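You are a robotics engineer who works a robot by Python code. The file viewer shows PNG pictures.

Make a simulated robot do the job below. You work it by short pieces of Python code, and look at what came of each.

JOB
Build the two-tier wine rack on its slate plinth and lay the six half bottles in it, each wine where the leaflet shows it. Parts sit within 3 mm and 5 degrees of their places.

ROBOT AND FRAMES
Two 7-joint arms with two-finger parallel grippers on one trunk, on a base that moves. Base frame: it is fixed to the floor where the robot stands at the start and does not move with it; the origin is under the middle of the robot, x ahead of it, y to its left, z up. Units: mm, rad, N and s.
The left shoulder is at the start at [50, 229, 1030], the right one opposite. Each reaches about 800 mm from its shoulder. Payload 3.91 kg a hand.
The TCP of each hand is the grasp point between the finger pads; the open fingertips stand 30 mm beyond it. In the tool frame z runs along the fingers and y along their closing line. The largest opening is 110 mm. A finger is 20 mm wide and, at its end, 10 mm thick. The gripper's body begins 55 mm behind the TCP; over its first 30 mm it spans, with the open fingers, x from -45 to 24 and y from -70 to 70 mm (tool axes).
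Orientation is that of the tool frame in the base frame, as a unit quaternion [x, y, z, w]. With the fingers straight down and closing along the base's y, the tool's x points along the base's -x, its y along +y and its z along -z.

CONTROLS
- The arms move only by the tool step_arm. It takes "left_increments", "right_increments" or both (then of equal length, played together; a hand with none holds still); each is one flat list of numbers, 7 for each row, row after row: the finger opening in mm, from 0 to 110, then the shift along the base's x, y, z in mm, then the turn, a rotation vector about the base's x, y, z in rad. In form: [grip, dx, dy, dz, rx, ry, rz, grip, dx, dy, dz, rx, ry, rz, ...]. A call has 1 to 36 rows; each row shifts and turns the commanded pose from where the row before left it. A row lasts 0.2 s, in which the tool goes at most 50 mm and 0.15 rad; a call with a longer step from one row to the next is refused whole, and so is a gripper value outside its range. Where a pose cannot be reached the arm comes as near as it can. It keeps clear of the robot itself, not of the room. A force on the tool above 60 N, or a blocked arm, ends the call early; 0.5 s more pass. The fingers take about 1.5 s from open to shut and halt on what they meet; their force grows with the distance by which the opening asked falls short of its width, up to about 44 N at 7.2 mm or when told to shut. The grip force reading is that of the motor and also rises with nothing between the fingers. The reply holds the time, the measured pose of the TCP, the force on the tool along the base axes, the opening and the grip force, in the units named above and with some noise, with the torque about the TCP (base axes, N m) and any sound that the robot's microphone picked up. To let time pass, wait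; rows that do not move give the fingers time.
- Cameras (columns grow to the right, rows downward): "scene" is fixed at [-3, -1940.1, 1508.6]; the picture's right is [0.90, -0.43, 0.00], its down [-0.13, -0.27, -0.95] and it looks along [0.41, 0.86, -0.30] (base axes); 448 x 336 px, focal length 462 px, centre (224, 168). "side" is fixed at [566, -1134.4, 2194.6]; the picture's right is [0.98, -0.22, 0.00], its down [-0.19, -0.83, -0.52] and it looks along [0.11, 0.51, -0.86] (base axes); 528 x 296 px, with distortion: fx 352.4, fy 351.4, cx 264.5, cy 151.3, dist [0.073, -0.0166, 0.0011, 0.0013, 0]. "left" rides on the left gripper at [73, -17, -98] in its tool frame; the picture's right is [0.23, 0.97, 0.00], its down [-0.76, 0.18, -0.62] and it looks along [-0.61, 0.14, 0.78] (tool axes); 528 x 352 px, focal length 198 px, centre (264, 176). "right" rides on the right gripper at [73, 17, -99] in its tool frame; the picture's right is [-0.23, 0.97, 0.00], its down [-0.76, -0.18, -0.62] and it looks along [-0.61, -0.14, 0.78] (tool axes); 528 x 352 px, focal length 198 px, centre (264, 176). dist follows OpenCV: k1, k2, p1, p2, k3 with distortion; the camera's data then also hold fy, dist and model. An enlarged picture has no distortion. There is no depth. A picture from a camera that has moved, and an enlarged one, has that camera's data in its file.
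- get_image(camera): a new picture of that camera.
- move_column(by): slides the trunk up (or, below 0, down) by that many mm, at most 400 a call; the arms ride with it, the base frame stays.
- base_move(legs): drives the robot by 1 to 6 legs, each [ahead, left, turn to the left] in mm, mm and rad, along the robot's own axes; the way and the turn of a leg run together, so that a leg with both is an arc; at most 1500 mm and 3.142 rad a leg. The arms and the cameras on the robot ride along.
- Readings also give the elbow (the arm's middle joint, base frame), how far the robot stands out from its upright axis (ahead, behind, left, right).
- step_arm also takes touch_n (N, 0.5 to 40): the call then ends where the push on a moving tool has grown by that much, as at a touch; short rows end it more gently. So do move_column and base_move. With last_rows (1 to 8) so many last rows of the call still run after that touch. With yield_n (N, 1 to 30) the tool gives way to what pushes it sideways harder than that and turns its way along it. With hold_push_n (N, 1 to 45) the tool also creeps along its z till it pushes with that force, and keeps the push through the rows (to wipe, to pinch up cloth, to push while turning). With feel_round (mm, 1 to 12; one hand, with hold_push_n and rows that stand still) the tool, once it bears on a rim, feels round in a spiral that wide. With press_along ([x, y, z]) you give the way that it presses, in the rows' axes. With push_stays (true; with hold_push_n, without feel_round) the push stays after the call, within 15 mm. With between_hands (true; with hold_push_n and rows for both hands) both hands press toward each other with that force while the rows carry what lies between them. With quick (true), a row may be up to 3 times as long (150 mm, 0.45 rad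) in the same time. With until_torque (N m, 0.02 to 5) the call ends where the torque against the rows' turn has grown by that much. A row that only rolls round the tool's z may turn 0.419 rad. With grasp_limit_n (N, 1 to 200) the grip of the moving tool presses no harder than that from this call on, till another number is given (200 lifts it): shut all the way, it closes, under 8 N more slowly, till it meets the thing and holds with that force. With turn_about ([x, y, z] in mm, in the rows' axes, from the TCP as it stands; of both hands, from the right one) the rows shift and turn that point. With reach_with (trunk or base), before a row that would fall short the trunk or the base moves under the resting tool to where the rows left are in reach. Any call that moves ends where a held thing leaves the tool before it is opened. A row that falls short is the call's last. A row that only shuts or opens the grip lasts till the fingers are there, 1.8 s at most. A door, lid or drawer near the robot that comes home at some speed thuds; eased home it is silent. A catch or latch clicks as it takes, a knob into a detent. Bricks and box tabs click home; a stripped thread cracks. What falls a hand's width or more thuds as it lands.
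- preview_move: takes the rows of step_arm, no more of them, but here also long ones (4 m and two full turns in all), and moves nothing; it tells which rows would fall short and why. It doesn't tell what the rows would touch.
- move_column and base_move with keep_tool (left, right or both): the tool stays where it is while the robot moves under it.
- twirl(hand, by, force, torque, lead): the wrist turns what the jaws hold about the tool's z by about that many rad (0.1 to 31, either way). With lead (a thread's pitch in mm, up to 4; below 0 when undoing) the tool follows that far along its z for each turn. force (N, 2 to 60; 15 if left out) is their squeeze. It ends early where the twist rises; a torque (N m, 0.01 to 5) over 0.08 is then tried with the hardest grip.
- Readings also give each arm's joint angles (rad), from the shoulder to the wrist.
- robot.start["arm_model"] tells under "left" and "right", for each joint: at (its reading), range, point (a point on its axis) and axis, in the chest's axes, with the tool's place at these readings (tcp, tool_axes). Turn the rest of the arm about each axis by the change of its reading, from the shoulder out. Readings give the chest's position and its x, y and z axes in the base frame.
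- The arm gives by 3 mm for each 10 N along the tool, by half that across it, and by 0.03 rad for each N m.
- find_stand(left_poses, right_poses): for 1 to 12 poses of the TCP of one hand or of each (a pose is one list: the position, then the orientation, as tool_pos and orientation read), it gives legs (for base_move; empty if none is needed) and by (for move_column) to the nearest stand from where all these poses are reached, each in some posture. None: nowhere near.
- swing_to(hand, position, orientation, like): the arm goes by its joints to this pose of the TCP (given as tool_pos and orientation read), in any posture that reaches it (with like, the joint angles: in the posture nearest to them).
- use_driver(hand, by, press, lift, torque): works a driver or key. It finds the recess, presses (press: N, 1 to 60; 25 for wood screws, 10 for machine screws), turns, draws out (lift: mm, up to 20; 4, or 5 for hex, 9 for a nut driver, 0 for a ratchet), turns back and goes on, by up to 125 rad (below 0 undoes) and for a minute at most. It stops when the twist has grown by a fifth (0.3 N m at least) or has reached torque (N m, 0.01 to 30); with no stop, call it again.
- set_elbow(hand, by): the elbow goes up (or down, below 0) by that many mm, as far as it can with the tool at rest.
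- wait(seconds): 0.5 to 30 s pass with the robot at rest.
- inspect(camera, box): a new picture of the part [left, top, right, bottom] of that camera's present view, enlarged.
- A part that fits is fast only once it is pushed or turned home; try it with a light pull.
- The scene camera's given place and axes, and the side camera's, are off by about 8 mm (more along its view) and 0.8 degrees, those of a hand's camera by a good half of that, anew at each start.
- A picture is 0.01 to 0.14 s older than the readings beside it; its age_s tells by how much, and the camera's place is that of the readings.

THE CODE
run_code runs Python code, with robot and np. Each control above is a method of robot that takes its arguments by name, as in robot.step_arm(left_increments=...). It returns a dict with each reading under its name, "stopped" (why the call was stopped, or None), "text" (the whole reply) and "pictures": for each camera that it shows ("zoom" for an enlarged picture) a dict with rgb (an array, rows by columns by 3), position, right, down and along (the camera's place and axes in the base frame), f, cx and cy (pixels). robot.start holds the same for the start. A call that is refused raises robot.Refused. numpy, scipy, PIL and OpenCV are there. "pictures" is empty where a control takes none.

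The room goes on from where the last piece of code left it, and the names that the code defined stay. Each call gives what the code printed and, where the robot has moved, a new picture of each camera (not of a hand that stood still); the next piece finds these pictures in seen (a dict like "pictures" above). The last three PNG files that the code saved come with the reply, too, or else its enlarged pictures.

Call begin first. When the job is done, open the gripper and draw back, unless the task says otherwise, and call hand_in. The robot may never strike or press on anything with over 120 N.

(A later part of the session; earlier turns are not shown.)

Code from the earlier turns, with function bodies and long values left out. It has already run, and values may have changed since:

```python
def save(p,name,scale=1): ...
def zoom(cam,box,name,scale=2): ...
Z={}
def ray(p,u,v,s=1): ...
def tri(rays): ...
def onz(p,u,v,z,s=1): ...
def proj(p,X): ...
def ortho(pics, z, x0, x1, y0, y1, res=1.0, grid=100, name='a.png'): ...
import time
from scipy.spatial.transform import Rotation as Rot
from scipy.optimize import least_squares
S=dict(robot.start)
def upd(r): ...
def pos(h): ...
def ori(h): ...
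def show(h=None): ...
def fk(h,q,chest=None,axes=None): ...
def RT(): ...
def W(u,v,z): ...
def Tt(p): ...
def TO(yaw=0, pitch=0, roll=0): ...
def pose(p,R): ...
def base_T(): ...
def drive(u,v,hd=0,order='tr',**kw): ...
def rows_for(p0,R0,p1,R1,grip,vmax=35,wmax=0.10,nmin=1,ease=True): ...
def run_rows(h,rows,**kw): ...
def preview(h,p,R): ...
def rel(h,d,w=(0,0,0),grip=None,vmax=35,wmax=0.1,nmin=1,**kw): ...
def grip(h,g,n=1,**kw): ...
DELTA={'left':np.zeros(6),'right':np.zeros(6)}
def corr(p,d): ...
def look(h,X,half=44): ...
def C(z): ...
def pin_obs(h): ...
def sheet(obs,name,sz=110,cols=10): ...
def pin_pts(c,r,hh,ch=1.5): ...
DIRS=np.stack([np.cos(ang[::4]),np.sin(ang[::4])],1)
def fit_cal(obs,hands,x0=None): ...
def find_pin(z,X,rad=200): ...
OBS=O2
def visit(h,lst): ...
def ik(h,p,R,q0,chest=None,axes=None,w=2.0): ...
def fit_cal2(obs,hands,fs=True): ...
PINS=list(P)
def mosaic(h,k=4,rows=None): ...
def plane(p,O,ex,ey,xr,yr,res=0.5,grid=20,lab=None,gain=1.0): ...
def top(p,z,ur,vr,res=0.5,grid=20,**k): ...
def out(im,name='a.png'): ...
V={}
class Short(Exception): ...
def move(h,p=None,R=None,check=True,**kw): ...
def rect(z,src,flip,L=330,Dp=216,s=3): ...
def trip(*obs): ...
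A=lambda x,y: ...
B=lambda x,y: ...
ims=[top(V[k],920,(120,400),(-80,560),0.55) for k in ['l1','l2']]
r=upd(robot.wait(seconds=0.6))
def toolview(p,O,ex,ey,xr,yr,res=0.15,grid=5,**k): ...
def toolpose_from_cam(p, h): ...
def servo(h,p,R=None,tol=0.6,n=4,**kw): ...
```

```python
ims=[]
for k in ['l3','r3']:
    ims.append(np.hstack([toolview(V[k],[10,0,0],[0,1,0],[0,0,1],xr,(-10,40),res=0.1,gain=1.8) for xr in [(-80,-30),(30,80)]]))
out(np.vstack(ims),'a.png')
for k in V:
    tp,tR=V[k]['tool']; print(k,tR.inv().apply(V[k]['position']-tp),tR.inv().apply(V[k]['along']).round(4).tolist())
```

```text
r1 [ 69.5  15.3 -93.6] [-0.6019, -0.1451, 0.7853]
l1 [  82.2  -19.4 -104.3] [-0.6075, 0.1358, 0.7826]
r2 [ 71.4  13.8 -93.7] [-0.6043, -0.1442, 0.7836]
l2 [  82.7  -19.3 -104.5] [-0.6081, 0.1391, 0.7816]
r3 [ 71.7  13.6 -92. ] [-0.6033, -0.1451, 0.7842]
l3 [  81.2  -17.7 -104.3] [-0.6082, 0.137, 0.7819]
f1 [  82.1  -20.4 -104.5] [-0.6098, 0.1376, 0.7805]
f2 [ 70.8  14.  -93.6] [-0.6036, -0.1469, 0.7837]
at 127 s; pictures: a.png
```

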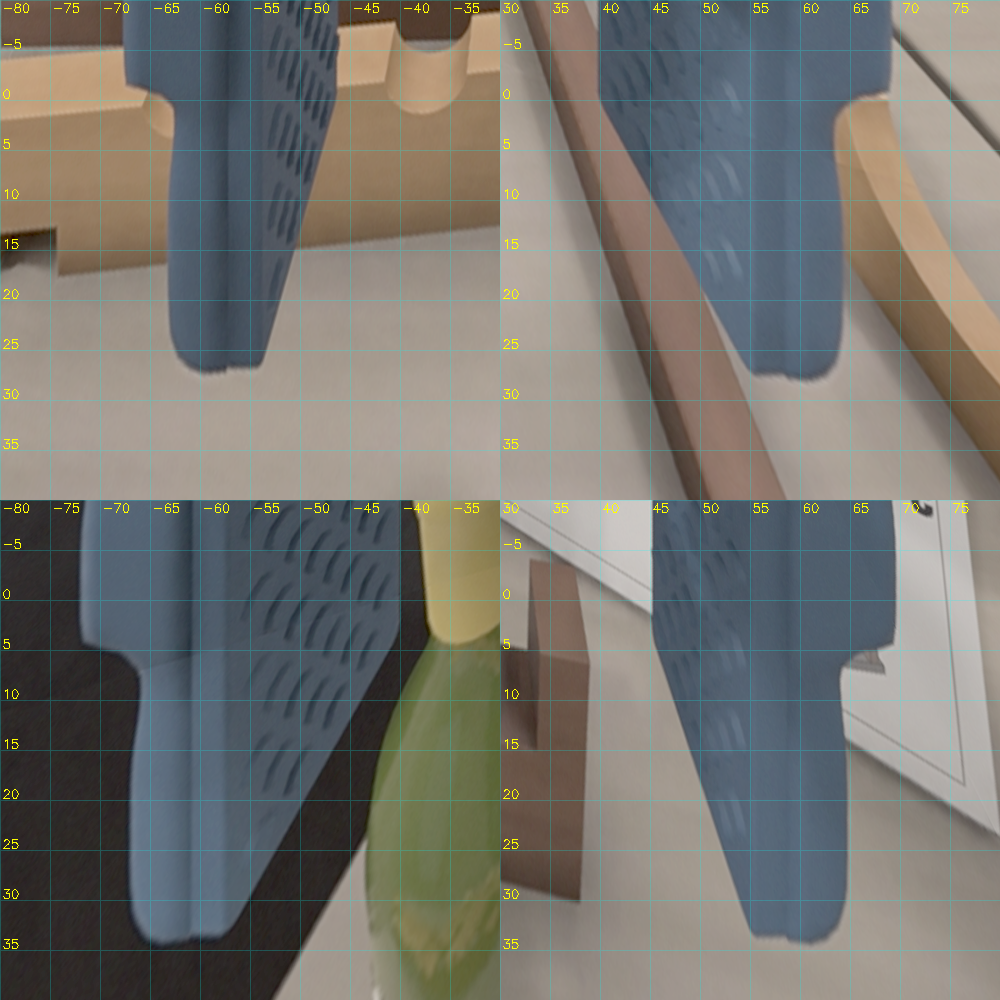

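```python
def camR(p):
    R=np.array([p['right'],p['down'],p['along']]).T; U,_,Vt=np.linalg.svd(R); return Rot.from_matrix(U@Vt)
sm={h:[] for h in ['left','right']}
t=time.time()
for i in range(25):
    upd(robot.wait(seconds=0.5))
    for h in sm:
        p=robot.get_image(camera=h)['pictures'][h]
        sm[h].append((pos(h),ori(h),np.array(p['position']),camR(p),fk(h,S[h+'_joint angles'])[0],np.array(S['chest position'])))
print(time.time()-t)
MOUNT={}
for h in sm:
    a=sm[h]; tp=np.array([x[0] for x in a]); cp=np.array([x[2] for x in a]); fp=np.array([x[4] for x in a])
    tR=Rot.concatenate([x[1] for x in a]); cR=Rot.concatenate([x[3] for x in a])
    print(h,'tool sd',tp.std(0).round(2).tolist(),'cam sd',cp.std(0).round(2).tolist(),'fk sd',fp.std(0).round(2).tolist(),'chest',np.array([x[5] for x in a]).std(0).round(2).tolist(),'fk-tool',(fp-tp).mean(0))
    print((tR*tR.mean().inv()).as_rotvec().std(0)*1e3,(cR*cR.mean().inv()).as_rotvec().std(0)*1e3)
    MOUNT[h]=(tR.mean().inv().apply(cp.mean(0)-tp.mean(0)),tR.mean().inv()*cR.mean()); print(MOUNT[h][0].round(2).tolist(),MOUNT[h][1].as_matrix().T.round(4).tolist())
```

```text
26.59834885597229
left tool sd [0.05, 0.0, 0.0] cam sd [0.0, 0.0, 0.0] fk sd [0.0, 0.0, 0.0] chest [0.0, 0.0, 0.0] fk-tool [-0.7 -0.6  0.7]
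[0. 0. 0.] [0. 0. 0.]
[72.2, -18.37, -98.29] [[0.229, 0.9734, 0.0018], [-0.7606, 0.1801, -0.6238], [-0.6075, 0.1415, 0.7816]]
right tool sd [0.0, 0.0, 0.02] cam sd [0.0, 0.0, 0.05] fk sd [0.0, 0.0, 0.0] chest [0.0, 0.0, 0.0] fk-tool [-0.8 -0.8  1.3]
[0. 0. 0.] [0.  0.  0.1]
[73.27, 15.92, -98.66] [[-0.2277, 0.9737, 0.0018], [-0.7618, -0.177, -0.6232], [-0.6065, -0.1432, 0.7821]]
at 140 s; pictures: scene, side
```

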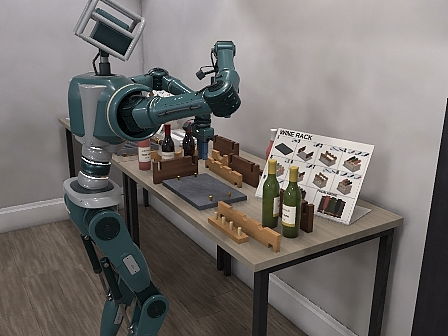

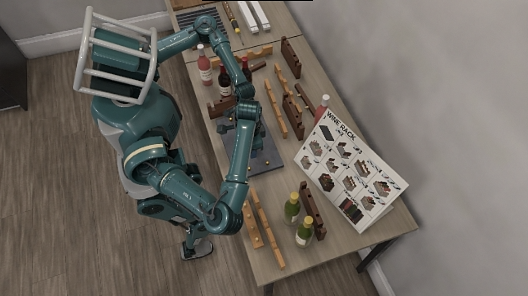

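```python
def nominal(h):
    s=-1 if h=='left' else 1; a=np.radians(13.15); c,sn=np.cos(a),np.sin(a); k=0.6235; kz=np.sqrt(1-k*k)
    along=np.array([-k*c,-s*k*sn,kz]); right=np.array([-s*sn,c,0]); down=np.cross(along,right)
    return np.array([75*c,s*75*sn,-98.5]),Rot.from_matrix(np.array([right,down,along]).T)
NOM={h:nominal(h) for h in ['left','right']}
def tool_from(p,h):
    R=camR(p)*NOM[h][1].inv(); return np.array(p['position'])-R.apply(NOM[h][0]),R
def locate(h,idx=range(4)):
    """offset of seen pins from their map places, at pin height"""
    o=[]
    for i in idx:
        X=PINS[i]; z=look(h,X)
        if z is None: continue
        f=find_pin(z,X,120)
        if f is None: continue
        p=C(z); uv=proj(p,pin_pts(X,5.67,9)); hull=f[1][:,0,:]+.5
        d=(hull@DIRS.T).max(0)+0.3-(uv@DIRS.T).max(0)
        sh=np.linalg.lstsq(DIRS,d,rcond=None)[0]
        if np.abs(d-DIRS@sh).max()>5: continue
        c=proj(p,X)[0]+sh; o.append((i,Tt(onz(p,c[0],c[1],X[2]))-Tt(X)))
    return o
for i in range(8):
    rel('left',RT().apply([[2,0,0],[0,2,0],[-2,0,0],[0,-2,0]][i%4])); upd(robot.wait(seconds=0.5))
    p=robot.get_image(camera='left')['pictures']['left']; tp,tR=tool_from(p,'left')
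    print(Tt(pos('left')),Tt(tp),Tt(fk('left',S['left_joint angles'])[0]),np.mean([o[1] for o in locate('left')],0)[:2].round(2).tolist(),((tR*TO().inv()).as_rotvec()*1e3),((ori('left')*TO().inv()).as_rotvec()*1e3))
```

```text
[   1.1   -0.1 1000. ] [  1.    0.2 998. ] [  -0.7   -0.1 1000.3] [-0.62, 0.66] [ 9.7  3.3 -1.6] [ 9.9  2.6 -2.7]
[  1.9   3.1 999.2] [  1.8   2.2 999.5] [   0.4    2.6 1000.5] [0.2, -0.05] [ 8.8  2.4 -1.8] [ 9.9  2.6 -0.7]
[ -0.3   3.  999.6] [ -0.9   1.6 998.7] [  -1.9    1.7 1000.9] [-0.85, -0.05] [10.   2.1 -2.5] [ 9.9  2.6 -2.7]
[  -1.6    0.1 1001. ] [ -0.8   0.3 999.5] [  -2.7   -0.2 1000.8] [-0.31, 0.86] [ 9.   2.7 -1.5] [ 9.9  2.6 -2.7]
[  -1.8   -0.8 1000.4] [   1.    -1.2 1000.2] [  -0.4   -0.3 1001.4] [0.21, -0.05] [ 9.2  1.4 -2.6] [ 9.9  2.6 -2.7]
[   0.2    1.4 1001.2] [   0.9    1.7 1001.5] [  -0.5    2.  1001.8] [-0.26, 0.83] [10.5  2.8 -3. ] [ 9.9  2.6 -2.7]
[  -1.8    1.2 1000.3] [  -1.     2.1 1001. ] [  -1.9    1.6 1001.2] [-0.48, 1.92] [11.2  2.4 -3.6] [ 9.9  2.6 -2.7]
[  -1.7   -0.9 1001.2] [ -0.1  -1.3 999.5] [  -1.8   -0.5 1001.2] [0.05, 0.13] [ 8.5  3.2 -3.5] [ 9.9  2.6 -2.7]
at 148 s; pictures: scene, side, 661_zoom.png, 663_zoom.png, 665_zoom.png
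```

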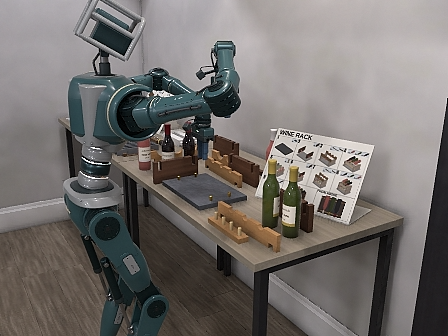

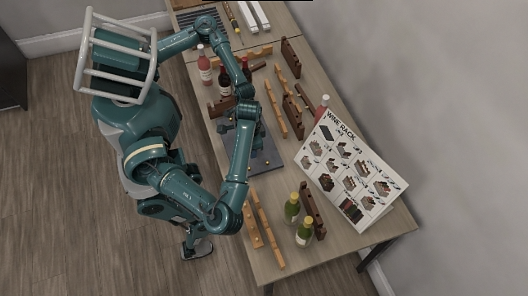

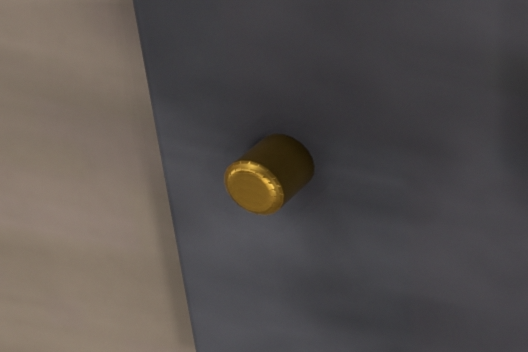

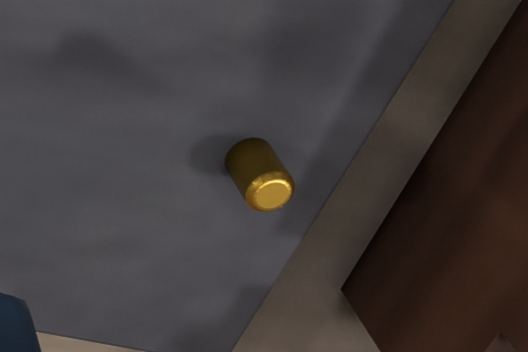

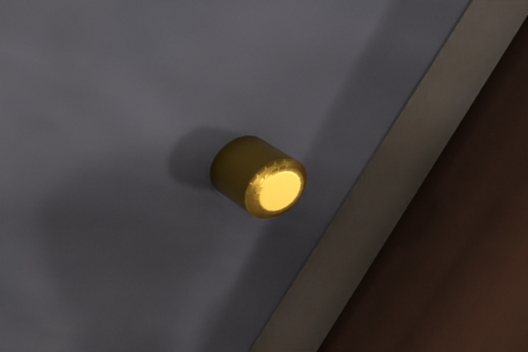

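```python
def est(h):
    """best estimate of the tool pose from reading, camera pose and joint model"""
    p=robot.get_image(camera=h)['pictures'][h]; tp,tR=tool_from(p,h)
    return (tp+pos(h))/2, Rot.concatenate([tR,ori(h)]).mean()
def oerr(h,R): return (est(h)[1]*R.inv()).as_rotvec()*1e3
for w in [[-.005,0,0],[-.005,0,0],[-.005,0,0],[-.005,0,0],[.005,0,0],[.005,0,0],[0,-.005,0],[0,0,.005],[0,0,0]]:
    rel('left',[0,0,0],w); a=(ori('left')*TO().inv()).as_rotvec()*1e3; upd(robot.wait(seconds=0.5))
    print(w,a,oerr('left',TO()),Tt(est('left')[0]),S['left_joint angles'])
```

```text
[-0.005, 0, 0] [ 5.9  2.3 -0.7] [ 0.6  7.3 -1.6] [  -0.7   -1.  1000.7] [1.705, 0.251, -1.843, 1.712, -1.466, 1.321, -1.719]
[-0.005, 0, 0] [-1.9 -2.1 -2.7] [-2.3 -2.  -2.5] [  -1.9   -1.5 1000.6] [1.707, 0.253, -1.843, 1.721, -1.475, 1.314, -1.71]
[-0.005, 0, 0] [-8.2  3.5 -2.7] [-10.1   1.2  -1.2] [  -1.1   -1.6 1000.5] [1.703, 0.258, -1.841, 1.721, -1.471, 1.311, -1.716]
[-0.005, 0, 0] [-10.1   1.4  -2.7] [-10.    1.2  -2.3] [  -1.1   -1.6 1000.5] [1.703, 0.258, -1.841, 1.721, -1.471, 1.311, -1.716]
[0.005, 0, 0] [-10.1   1.4  -2.7] [-10.    1.1  -2.3] [  -1.1   -1.6 1000.5] [1.703, 0.258, -1.841, 1.721, -1.471, 1.311, -1.716]
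[0.005, 0, 0] [-10.1   1.4  -2.7] [-10.1   0.8  -2.8] [  -0.6   -0.4 1000.6] [1.703, 0.26, -1.841, 1.721, -1.471, 1.311, -1.717]
[0, -0.005, 0] [-3.9 -2.2 -0.7] [-1.4 -1.5 -2.2] [  -0.6    0.1 1000.7] [1.707, 0.257, -1.843, 1.721, -1.475, 1.314, -1.712]
[0, 0, 0.005] [ 0.1 -2.   7.3] [-0.6 -2.2  6.2] [  -1.5   -0.1 1000.9] [1.707, 0.258, -1.845, 1.726, -1.477, 1.314, -1.702]
[0, 0, 0] [ 0.1 -2.   7.3] [-0.6 -2.1  6.3] [  -1.5    0.  1000.9] [1.707, 0.258, -1.845, 1.726, -1.475, 1.314, -1.702]
at 156 s; pictures: scene, side
```

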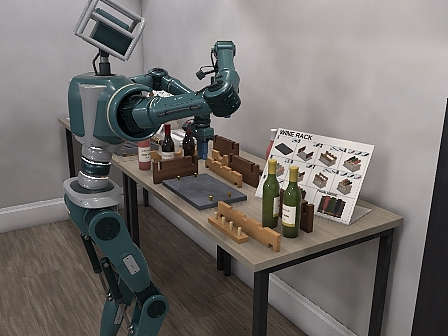

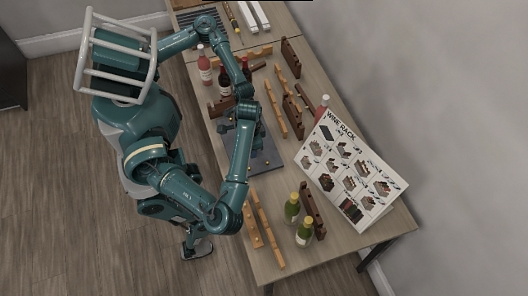

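```python
def uncorr(p,d):
    R2=np.array([p['right'],p['down'],p['along']]).T; R=R2@Rot.from_rotvec(d[:3]).as_matrix().T
    q=dict(p); q['position']=np.array(p['position'])-R@d[3:]; q['right'],q['down'],q['along']=R.T; return q
FING=[]
for k,op,pts in [('l3',110,[(-53.8,26.6),(54.8,27.2)]),('r3',110,[(-57.4,33.6),(55.1,33.6)]),('f1',29.8,[(-17.25,27.9),(13.5,27.9)]),('f2',30,[(-16.5,29.7),(15,29.7)])]:
    p=V[k]; tp,tR=p['tool']
    for y,z in pts:
        d=camR(p).inv().apply(tp+tR.apply([10,y,z])-p['position']); FING.append((p['hand'],op,np.sign(y),d[:2]/d[2]))
RAW={k:uncorr(p,DELTA[p['hand']]) for k,p in V.items()}
def fit_cal3(obs,hands):
    ts=sorted(set((o['t'],o['h']) for o in obs)); n0=6*len(hands)+17
    def unpack(x):
        return {h:np.r_[x[6*k:6*k+3]*1e-3,x[6*k+3:6*k+6]] for k,h in enumerate(hands)},x[n0-17:n0-14],x[n0-14:n0-2].reshape(4,3),x[n0-2],x[n0-1],x[n0:].reshape(-1,6)
    def res(x):
        D,F,P,r,hh,Vv=unpack(x); out=[]
        for o in obs:
            v=Vv[ts.index((o['t'],o['h']))]
            p=corr(o['z'],D[o['h']]+np.r_[v[:3]*1e-3,v[3:]]); uv=proj(p,pin_pts(P[o['i']],r,hh))
            out.append(((uv@DIRS.T).max(0)-((o['hull'][:,0,:]+.5)@DIRS.T).max(0)-0.3)/1.5/np.sqrt(3))
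        for h in hands: out.append(np.r_[D[h][:3]/0.008,D[h][3:]/[4,4,8]])
        out.append((Vv/[1.0,1.0,1.0,.7,.7,.7]).ravel()); out.append(F/[0.7,0.4,0.4])
        out.append([(P[:,2].mean()-hh-842.8)/0.6])
        for h,op,sg,m in FING:
            X=np.array([10+F[0],sg*(op/2+0.3+F[1]),30+F[2]])
            c=NOM[h][1].inv().apply(X-NOM[h][0])-D[h][3:]; c=Rot.from_rotvec(D[h][:3]).inv().apply(c)
            out.append((c[:2]/c[2]-m)*c[2]/0.25)
        return np.concatenate(out)
    x0=np.r_[np.zeros(6*len(hands)+3),np.ravel(PINS),5.6,9,np.zeros(6*len(ts))]
    s=least_squares(res,x0,loss='soft_l1',f_scale=2.0,max_nfev=15)
    return unpack(s.x),s
(D,F,P,r,hh,Vv),s=fit_cal3(OBS,['left','right'])
for h in D: print(h,np.degrees(D[h][:3]).round(2).tolist(),D[h][3:])
print(Tt(P).round(2).tolist(),r,hh,F,Vv.std(0),s.cost,s.fun[-16:]*.25)
DELTA.update(D); PINS=list(P)
for k in V: V[k]=C(RAW[k]); V[k]['tool']=tool_from(RAW[k],RAW[k]['hand'])
_mosaic=mosaic
def mosaic(h,k=4):
    p=_mosaic(h,k); p['tool']=tool_from(uncorr(p,DELTA[h]),h); return p
def shot(h,X,half=44):
    z=look(h,X,half); p=C(z); 
    if h in DELTA: p['tool']=tool_from(z,h)
    return p
```

```text
left [-0.09, -0.36, -0.14] [  0.8  -4.  -11.4]
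right [0.14, -0.17, 0.23] [-2.1 -0.8  5.3]
[[-41.95, -139.8, 851.93], [41.96, -139.79, 851.88], [42.06, 139.89, 851.95], [-41.88, 139.8, 852.13]] 5.681743770083185 8.991238425161713 [-0.3  0.4  0.1] [0.3 0.4 0.3 0.5 0.4 0.4] 47.72694718853657 [ 0.2 -0.1 -0.1 -0.  -0.2  0.1  0.2 -0.  -0.   0.1 -0.1  0.   0.  -0.  -0.2 -0. ]
at 156 s; pictures: none, as the robot has not moved
```

```python
def servo(h,p,R=None,tol=0.9,n=3,tip=(0,0,0),first=True,**kw):
    R=ori(h) if R is None else R; p=np.array(p,float); tip=np.array(tip,float)
    if first: move(h,p,R,**kw)
    for i in range(n+1):
        upd(robot.wait(seconds=0.5)); tp,tR=est(h)
        e=p+R.apply(tip)-tp-tR.apply(tip); w=(R*tR.inv()).as_rotvec()
        if i==n or (np.linalg.norm(e)<tol and np.linalg.norm(w)<0.006): break
        if np.linalg.norm(e)>15: print('servo: large error',e); break
        w2=w*0.6 if np.linalg.norm(w)>=0.006 else w*0
        rel(h,e*(0.9 if np.linalg.norm(e)>2 else 0.7)-np.cross(w2,tR.apply(tip)),w2)
    print('servo',h,Tt(tp),'tip err',RT().inv().apply(-e),'rot err mrad',RT().inv().apply(-w*1e3))
    return tp,tR
move('left',W(20,60,1180),TO(90,0),grip=44)
move('right',W(-20,-330,1250),TO(0,0))
Z['k1']=zoom('scene',[40,130,220,300],'a.png');
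Z['k2']=zoom('side',[90,90,270,270],'b.png');
pts=np.array([W(-163,v,z) for v in [-200,0,200] for z in [823,790]])
print(proj(Z['k1'],pts)*2,proj(Z['k2'],pts)*2)
for z in [1000,900,800,700,500]:
    print(z,[ (proj(Z['k1'],W(-406+d,-110,z))[0]*2).round().tolist() for d in [0,100,200]])
```

```text
[[693.4 352.9]
 [694.2 385.6]
 [600.6 284.7]
 [601.8 314.9]
 [522.7 227.5]
 [524.2 255.6]] [[680.5 336.3]
 [682.8 346.9]
 [639.7 210.5]
 [642.5 222.6]
 [603.5  99.3]
 [606.8 112.5]]
1000 [[393.0, 189.0], [501.0, 171.0], [602.0, 153.0]]
900 [[401.0, 296.0], [507.0, 275.0], [606.0, 254.0]]
800 [[408.0, 400.0], [512.0, 375.0], [610.0, 352.0]]
700 [[416.0, 499.0], [517.0, 472.0], [613.0, 447.0]]
500 [[430.0, 688.0], [528.0, 656.0], [620.0, 627.0]]
at 161 s; pictures: scene, right, left, side, a.png, b.png
```

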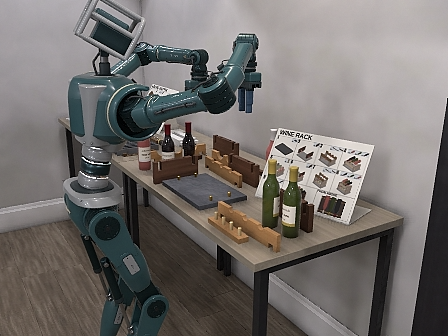

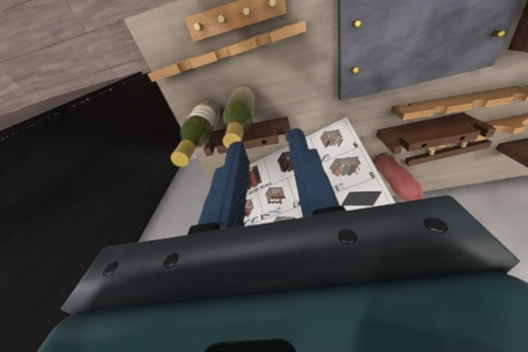

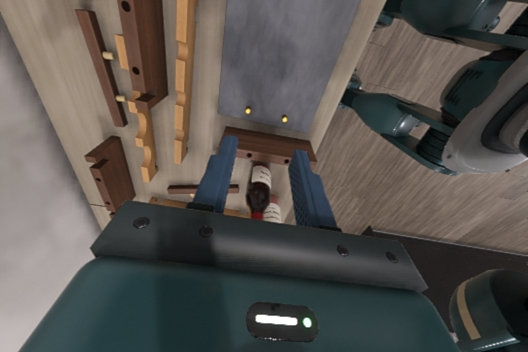

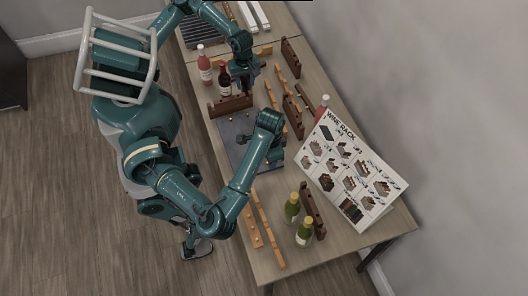

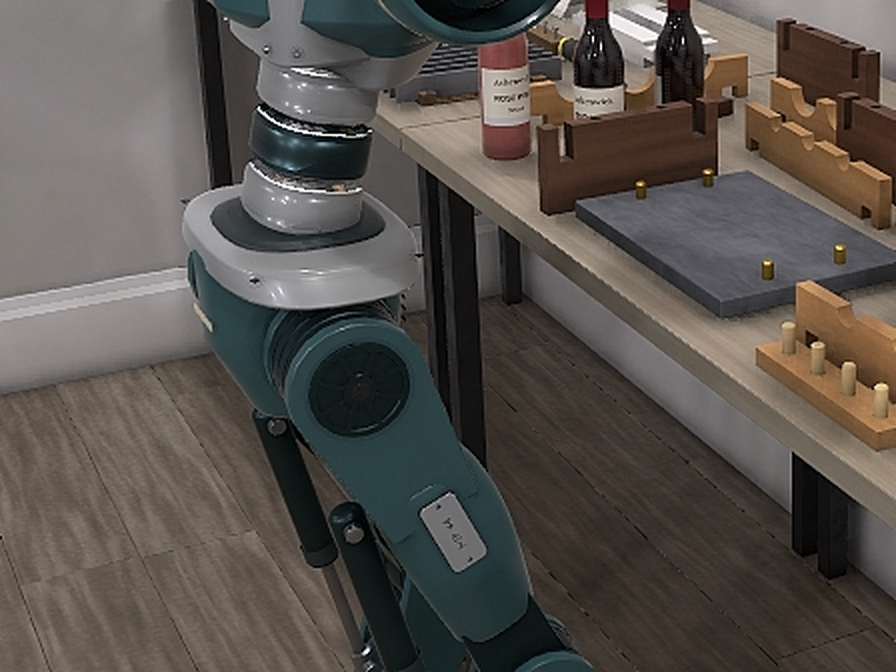

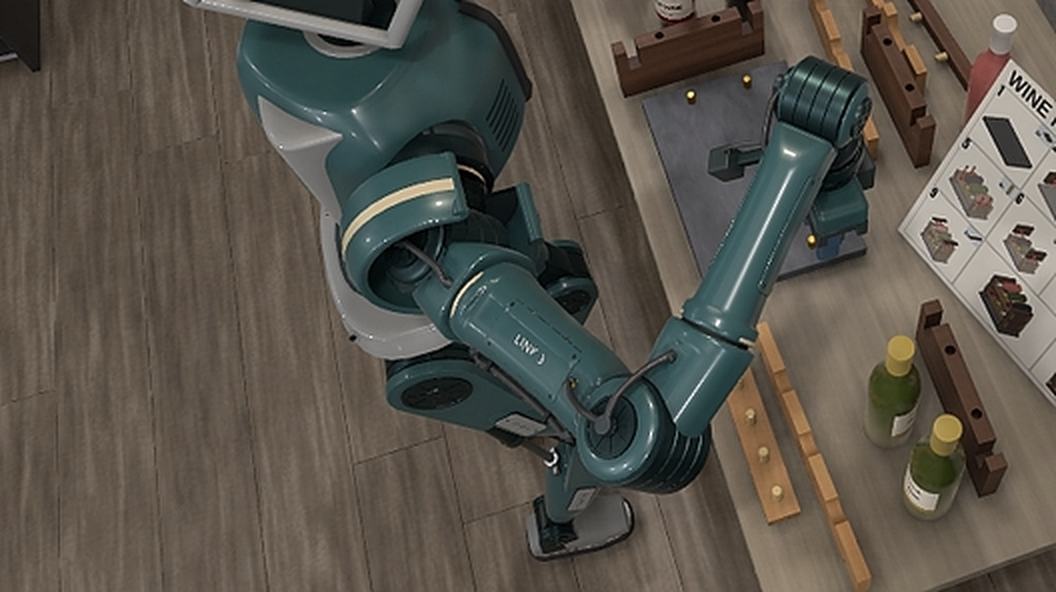

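```python
move('right',W(-90,-330,1250),TO(0,0))
move('left',W(-40,60,1180),TO(90,0))
drive(-345,0,0)
move('left',W(120,53,1130),TO(90,0)); upd(robot.wait(seconds=0.5)); print(locate('left'))
servo('left',W(233,53,1040),TO(90,0)); print(locate('left')); show('left')
V['c1']=mosaic('left'); out(top(V['c1'],922,(150,320),(-100,200),0.25,grid=10),'a.png')
```

```text
base [-345.2    3.9    0.4] None
[(2, array([ 0.4, -0.6,  0. ])), (3, array([ 0.6, -0.4,  0. ]))]
  off by [ 0.9  3.3 -2.6] 0.52 deg
servo left [ 233.5   52.  1040.8] tip err [ 0.5 -1.   0.8] rot err mrad [ 0.7 -5.7 -1.4]
[(2, array([ 1.7, -1.2,  0. ])), (3, array([ 2.1, -1.2,  0. ]))]
left p [ 916.7 -189.5 1042. ] x [0.113, -0.994, -0.003] z [0.005, 0.003, -1.0] F [0.1, 0.0, 0.4] M [0.01, 0.02, -0.01] open 43.8 gf 0.2 
   q [1.74, 0.122, -1.909, 0.983, -1.257, 1.401, -0.771] elb [672.4, -20.2, 1275.1]
t 171.1 base [348.0, -303.8, 0.121] chest [349.0, -306.9, 1228.1] out [633.0, 295.0, 321.0, 581.0] stopped None
at 171 s; pictures: scene, right, left, side, a.png
```

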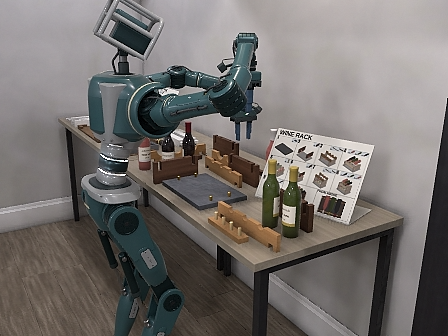

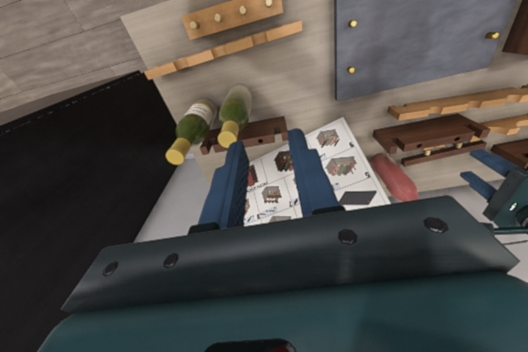

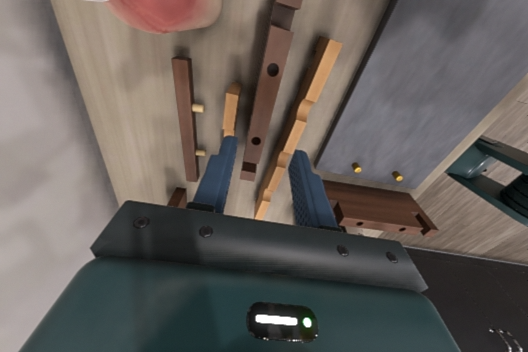

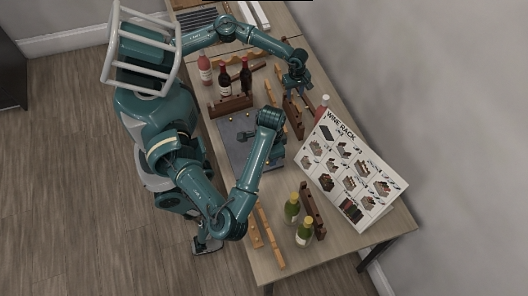

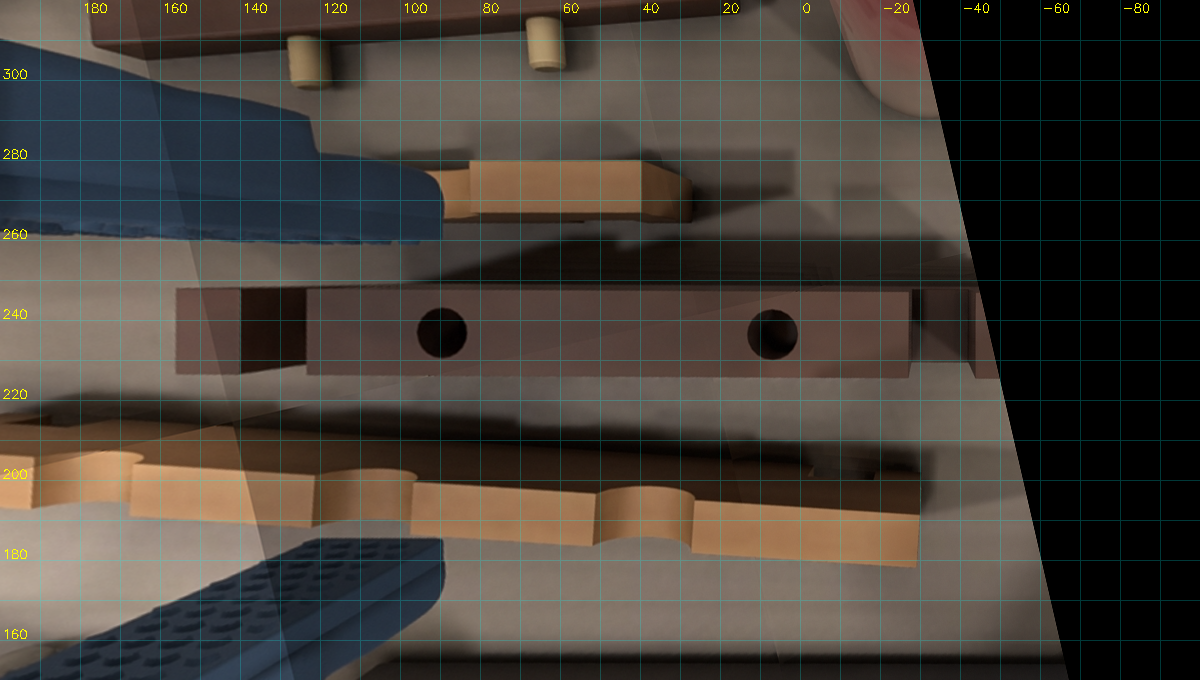

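```python
grip('left',38)
servo('left',W(236,49.8,965),TO(89.8,0))
servo('left',W(236,49.8,912),TO(89.8,0),vmax=15,touch_n=8); show('left')
grip('left',0); upd(robot.wait(seconds=0.5)); show('left')
V['c2']=mosaic('left')
out(toolview(V['c2'],[0,0,-6],[1,0,0],[0,1,0],(100,-20),(-40,40),res=0.12,gain=1.5),'a.png')
```

```text
servo left [235.4  48.8 965.4] tip err [-0.6 -1.   0.4] rot err mrad [1.5 3.  2.4]
servo left [236.1  49.9 912. ] tip err [0.1 0.1 0. ] rot err mrad [1.6 3.2 1.6]
left p [ 919.2 -191.2  912.8] x [0.113, -0.994, -0.002] z [-0.004, 0.001, -1.0] F [0.4, 0.2, 0.5] M [-0.01, 0.0, 0.03] open 37.6 gf 0.0 
   q [1.499, 0.045, -1.967, 0.819, -1.344, 1.234, -0.827] elb [678.9, -42.9, 1197.4]
t 181.3 base [348.0, -303.8, 0.121] chest [349.0, -306.9, 1228.1] out [637.0, 295.0, 298.0, 581.0] stopped None
left p [ 919.1 -191.1  912.8] x [0.113, -0.994, -0.002] z [-0.004, 0.001, -1.0] F [-0.1, 0.5, -0.3] M [-0.01, 0.0, -0.02] open 21.7 gf 43.7 
   q [1.499, 0.045, -1.967, 0.82, -1.344, 1.234, -0.829] elb [678.9, -42.9, 1197.4]
t 182.6 base [348.0, -303.8, 0.121] chest [349.0, -306.9, 1228.1] out [637.0, 295.0, 298.0, 581.0] stopped None
at 183 s; pictures: scene, left, side, a.png
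```

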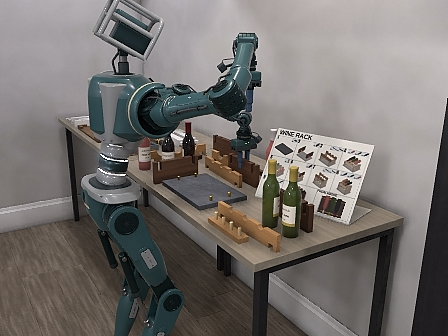

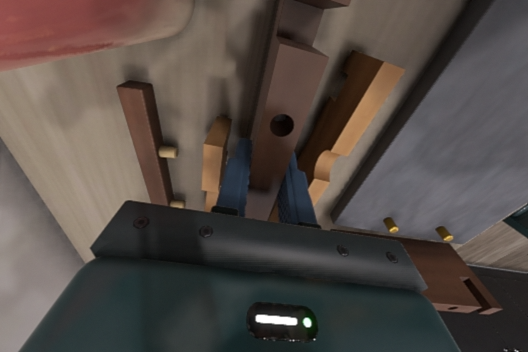

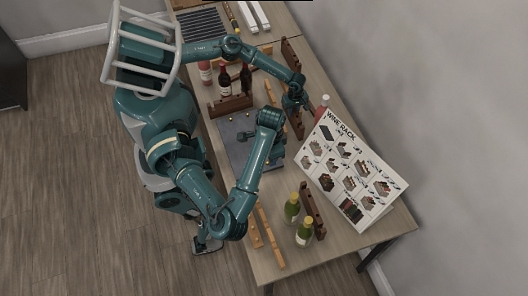

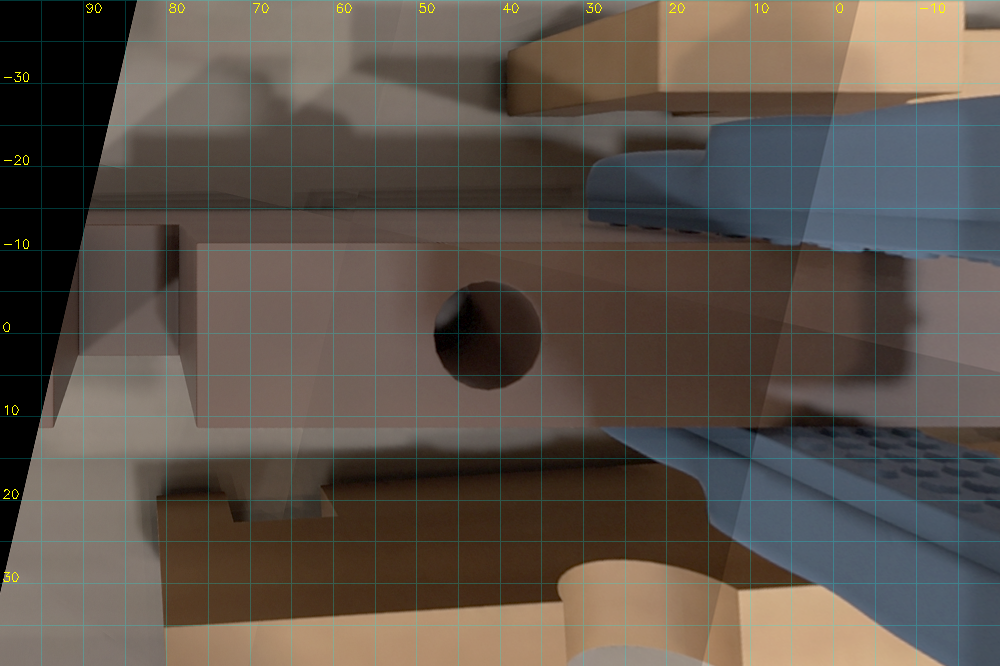

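```python
move('right',W(-60,-420,1260),TO(0,0))
rel('left',[0,0,20],vmax=8); show('left')
move('left',W(236,50,1030),TO(90,0),vmax=25)
move('left',W(30,0,1030),TO(90,0))
move('left',W(0,-60,1020),TO(0,0))
upd(robot.wait(seconds=0.5)); print(locate('left'))
servo('left',W(0,-140,962),TO(0,0),tip=(0,0,89)); print(locate('left')); show('left')
p=shot('left',pos('left')+ori('left').apply([50,0,-6]),66)
out(toolview(p,[0,0,-6],[1,0,0],[0,1,0],(100,10),(-30,30),res=0.12,gain=1.5),'a.png')
save(look('scene',W(0,-140,880),45),'b.png',2)
```

```text
Traceback (most recent call last):
  File "code35", line 2, in <module>
    move('right',W(-60,-420,1260),TO(0,0))
    ~~~~^^^^^^^^^^^^^^^^^^^^^^^^^^^^^^^^^^
  File "code22", line 7, in move
    if 'every row is in reach' not in t: raise Short(t)
                                         ^^^^^^^^^^^^^^
Short: right hand would fall short: row 1 (row 1: joint 1, 6 at its end (1 is at the shoulder); short by 48.0 mm and 0.0 rad; another posture of the arm reaches the last pose; with reach_with the robot looks for a place from which the rows are in reach)
at 183 s; pictures: scene, side
```

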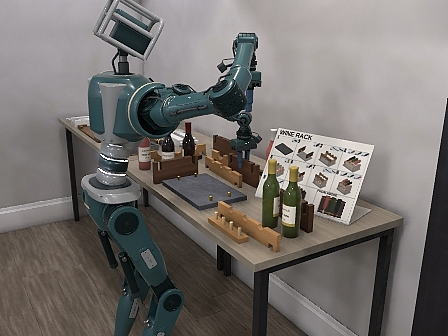

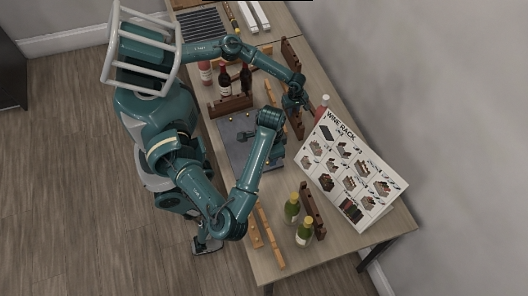

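```python
print(S['right_joint angles'])
move('right',W(30,-430,1280),TO(-10,40)); show('right')
rel('left',[0,0,20],vmax=8); show('left')
move('left',W(236,50,1030),TO(90,0),vmax=25)
move('left',W(30,0,1030),TO(90,0))
move('left',W(0,-60,1020),TO(0,0))
upd(robot.wait(seconds=0.5)); print(locate('left'))
servo('left',W(0,-140,962),TO(0,0),tip=(0,0,89)); print(locate('left')); show('left')
p=shot('left',pos('left')+ori('left').apply([50,0,-6]),66)
out(toolview(p,[0,0,-6],[1,0,0],[0,1,0],(100,10),(-30,30),res=0.12,gain=1.5),'a.png')
save(look('scene',W(0,-140,880),45),'b.png',2)
```

```text
[2.32, 1.253, -1.674, 2.004, -1.07, 2.011, -2.29]
right p [ 769.2 -692.9 1281.5] x [-0.769, 0.043, -0.638] z [0.637, -0.039, -0.77] F [-0.4, -0.2, 0.0] M [0.02, -0.01, -0.03] open 30.0 gf 0.1 
   q [2.335, 1.597, -1.559, 2.103, -1.628, 1.707, -2.51] elb [472.7, -835.1, 1235.7]
t 184.8 base [348.0, -303.8, 0.121] chest [349.0, -307.0, 1228.1] out [637.0, 295.0, 298.0, 600.0] stopped None
left p [ 917.6 -191.1  931.9] x [0.113, -0.994, -0.0] z [-0.006, -0.0, -1.0] F [0.1, -0.6, -3.2] M [-0.01, 0.02, 0.02] open 21.7 gf 44.0 
   q [1.539, 0.068, -1.955, 0.869, -1.337, 1.26, -0.806] elb [678.7, -35.6, 1209.5]
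t 186.0 base [348.0, -303.8, 0.121] chest [349.3, -306.9, 1228.0] out [636.0, 295.0, 305.0, 600.0] stopped None
  off by [ 4.2 -0.5  3.7] 0.27 deg
  off by [-2.8  0.6 -3.2] 0.17 deg
[(0, array([-0.5,  0.7,  0. ])), (1, array([-0.8,  0.8,  0. ])), (2, array([-0.3,  0.7,  0. ])), (3, array([-0.3,  0.8,  0. ]))]
servo left [   0.1 -140.3  962. ] tip err [-0.  -0.2  0. ] rot err mrad [1.8 1.9 3.1]
[(2, array([-0.4, -0.1,  0. ])), (3, array([-0.2, -0. ,  0. ]))]
left p [ 706.6 -407.8  962.2] x [-0.993, -0.118, 0.002] z [-0.002, 0.002, -1.0] F [-0.6, -0.6, -2.4] M [-0.02, 0.01, -0.01] open 21.7 gf 44.4 
   q [1.646, -0.22, -1.88, 1.463, -1.457, 1.258, -1.489] elb [676.5, -124.3, 1244.3]
t 196.4 base [348.0, -303.8, 0.121] chest [348.2, -306.4, 1226.9] out [406.0, 295.0, 295.0, 600.0] stopped None
at 196 s; pictures: scene, right, left, side, a.png, b.png
```

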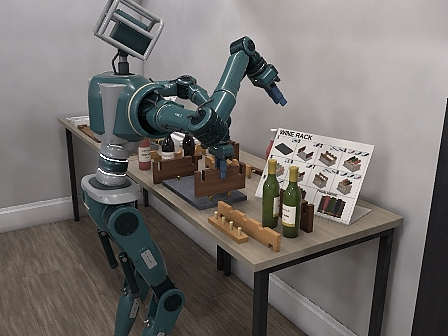

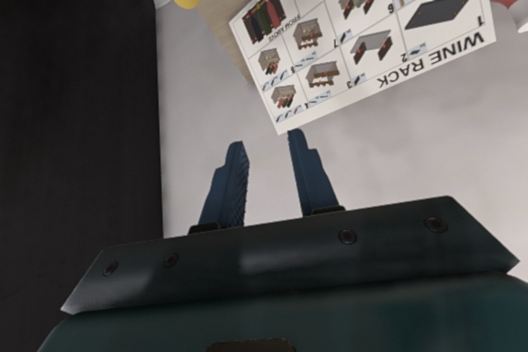

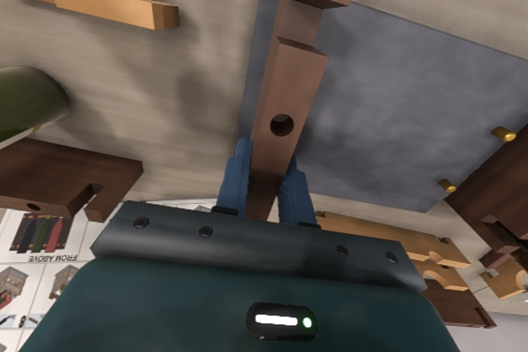

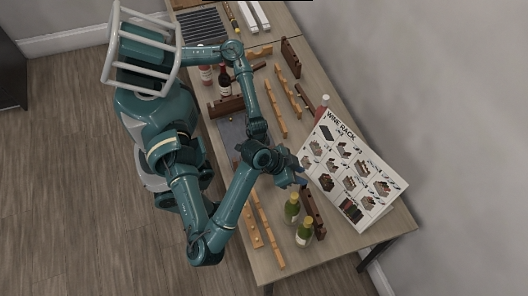

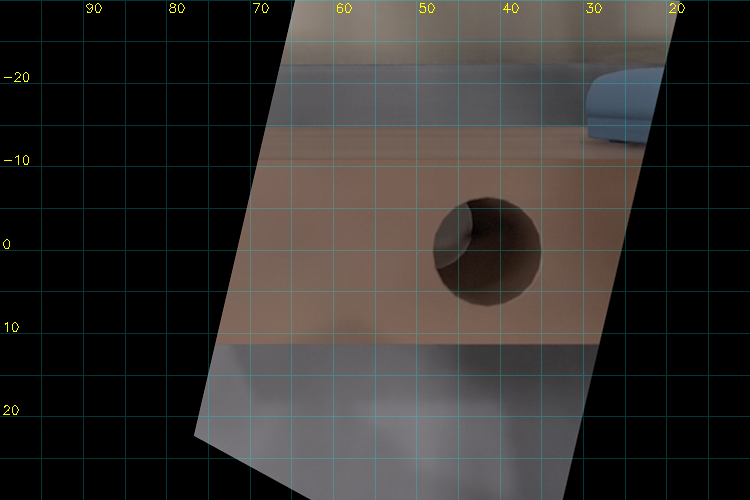

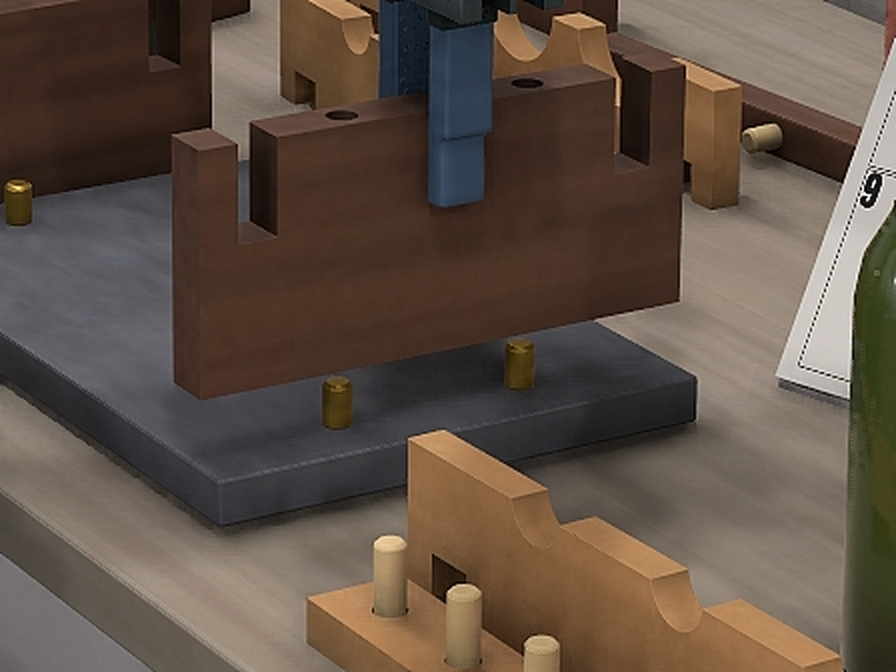

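```python
def tv(d): return RT().apply(d)
def FT(h): return RT().inv().apply(S[h+'_contact_force']),RT().inv().apply(S[h+'_moment']).round(2).tolist()
rel('left',tv([-0.7,0.2,0]))
r=rel('left',[0,0,-34],vmax=2,touch_n=8); upd(robot.wait(seconds=0.6)); print(Tt(est('left')[0]),FT('left'),r['text'][-200:])
save(look('scene',W(0,-140,880),45),'b.png',2)
```

```text
STOPPED stopped in row 10 (left hand): the force on the tool changed by as much as was asked; the commanded pose now lies on the row's line, as far along as the tool got
[   0.1 -139.6  949. ] (array([-1.6,  1.8, -4.5]), [0.15, 0.0, -0.1]) , 0.9928, 0.0], [0.0003, 0.0001, 1.0]]
stopped in row 10 (left hand): the force on the tool changed by as much as was asked; the commanded pose now lies on the row's line, as far along as the tool got
at 200 s; pictures: scene, left, side, b.png
```

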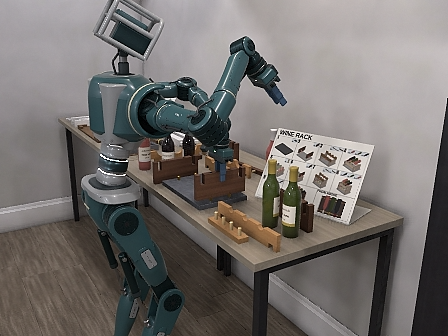

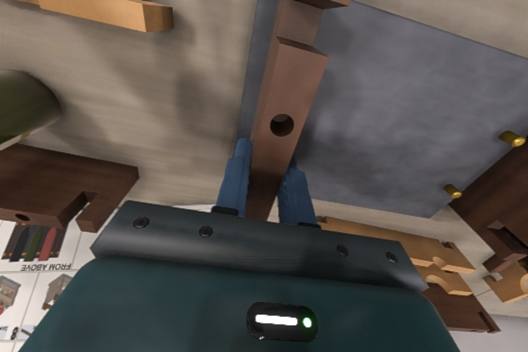

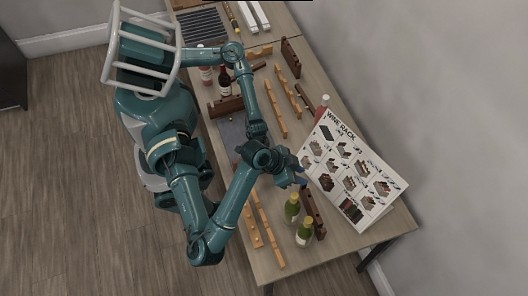

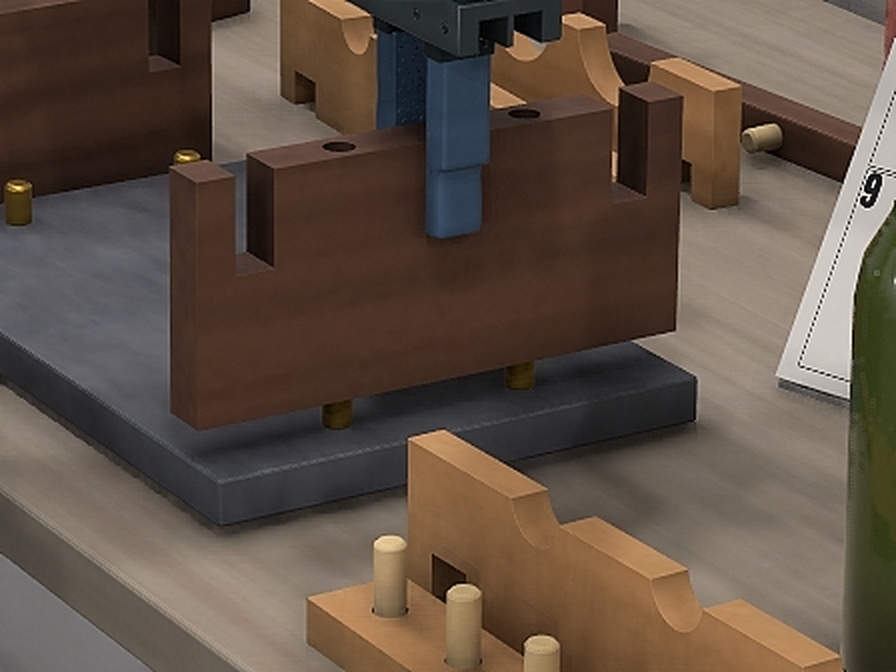

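```python
def insert(h,zend,touch=10,tries=5,over=3,gain=0.2):
    for i in range(tries):
        z=est(h)[0][2]
        r=rel(h,[0,0,zend-over-z],vmax=2,touch_n=touch); st=r['stopped']
        F0=FT(h); upd(robot.wait(seconds=0.6)); tp=est(h)[0]; F,M=FT(h)
        print(' at',Tt(tp),'F',F0[0],F,'M',M)
        if tp[2]<zend+1.2 or not st: return True
        f=np.array(S[h+'_contact_force'],float); f[2]=0
        mz=S[h+'_moment'][2]
        rel(h,np.clip(f*gain,-1,1),[0,0,float(np.clip(mz*0.025,-.005,.005))])
    return False
rel('left',tv([-0.4,0.5,0]),[0,0,-0.002])
insert('left',932)
save(look('scene',W(0,-140,880),45),'b.png',2)
```

```text
STOPPED stopped in row 12 (left hand): the force on the tool changed by as much as was asked; the commanded pose now lies on the row's line, as far along as the tool got
 at [  -1.1 -139.5  934.7] F [-1.   0.5 -2.8] [-0.3  0.2 -2.6] M [0.0, 0.01, 0.01]
STOPPED stopped in row 4 (left hand): the force on the tool changed by as much as was asked; the commanded pose now lies on the row's line, as far along as the tool got
 at [  -0.9 -139.5  934.7] F [ 0.7  0.4 -2.9] [ 0.2 -0.  -2.9] M [-0.0, -0.02, 0.01]
STOPPED stopped in row 4 (left hand): the force on the tool changed by as much as was asked; the commanded pose now lies on the row's line, as far along as the tool got
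 at [  -1.2 -139.3  934.7] F [ 0.4 -0.8 -2.8] [ 0.3 -0.1 -2.1] M [-0.04, 0.0, -0.02]
STOPPED stopped in row 5 (left hand): the force on the tool changed by as much as was asked; the commanded pose now lies on the row's line, as far along as the tool got
 at [   0.3 -139.3  935.8] F [-0.9  0.1 -2.9] [-0.3 -0.1 -2.3] M [0.0, 0.0, -0.02]
STOPPED stopped in row 5 (left hand): the force on the tool changed by as much as was asked; the commanded pose now lies on the row's line, as far along as the tool got
 at [  -1.1 -138.5  935. ] F [ 0.1 -0.6 -2.8] [-0.2 -0.3 -2.9] M [-0.04, 0.0, 0.0]
at 214 s; pictures: scene, left, side, b.png
```

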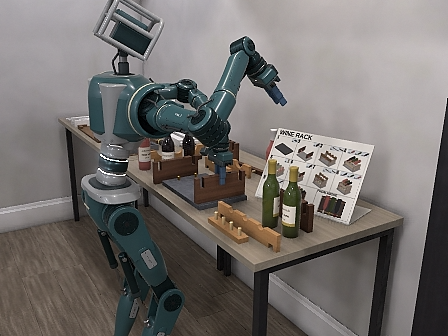

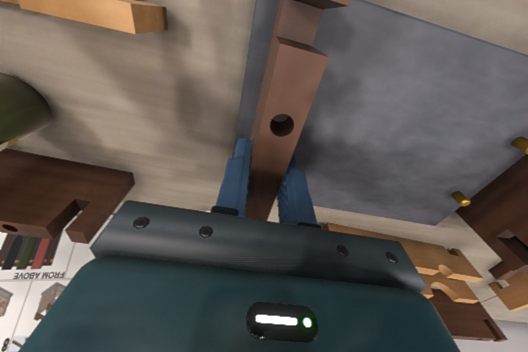

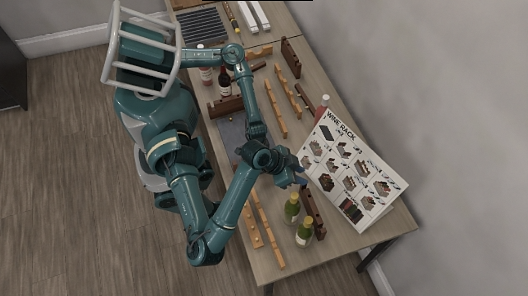

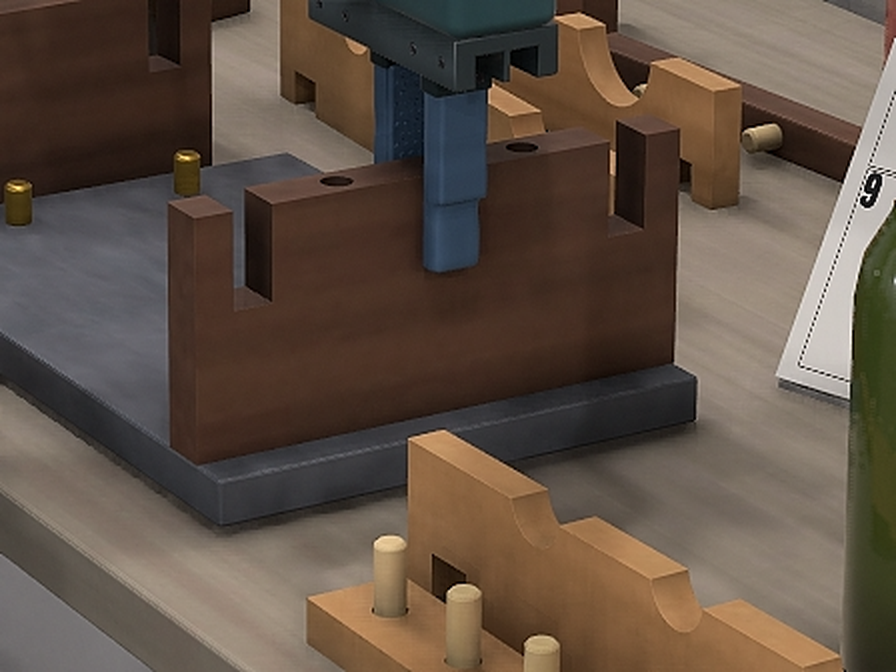

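```python
rel('left',[0,0,-1.5]); upd(robot.wait(seconds=0.6)); print(Tt(est('left')[0]),FT('left'))
grip('left',40); upd(robot.wait(seconds=0.5)); print(Tt(est('left')[0]),FT('left'))
rel('left',[0,0,60],vmax=20)
move('left',W(10,-30,1040),TO(0,0)); upd(robot.wait(seconds=0.5))
V['c3']=mosaic('left'); print(locate('left'))
out(plane(V['c3'],[0,-129,0],[-1,0,0],[0,0,1],(-130,130),(960,820),0.25,10,gain=1.6),'a.png')
```

```text
[  -1.8 -138.7  934.7] (array([1.6, 0. , 4.9]), [0.0, 0.03, -0.04])
[  -1.2 -139.1  934.7] (array([0.1, 0.5, 0.3]), [0.0, 0.0, -0.01])
  off by [ 2.6  1.2 -1.3] 0.12 deg
[(2, array([-0.9,  0.9,  0. ])), (3, array([-0.7,  1. ,  0. ]))]
at 219 s; pictures: scene, left, side, a.png
```

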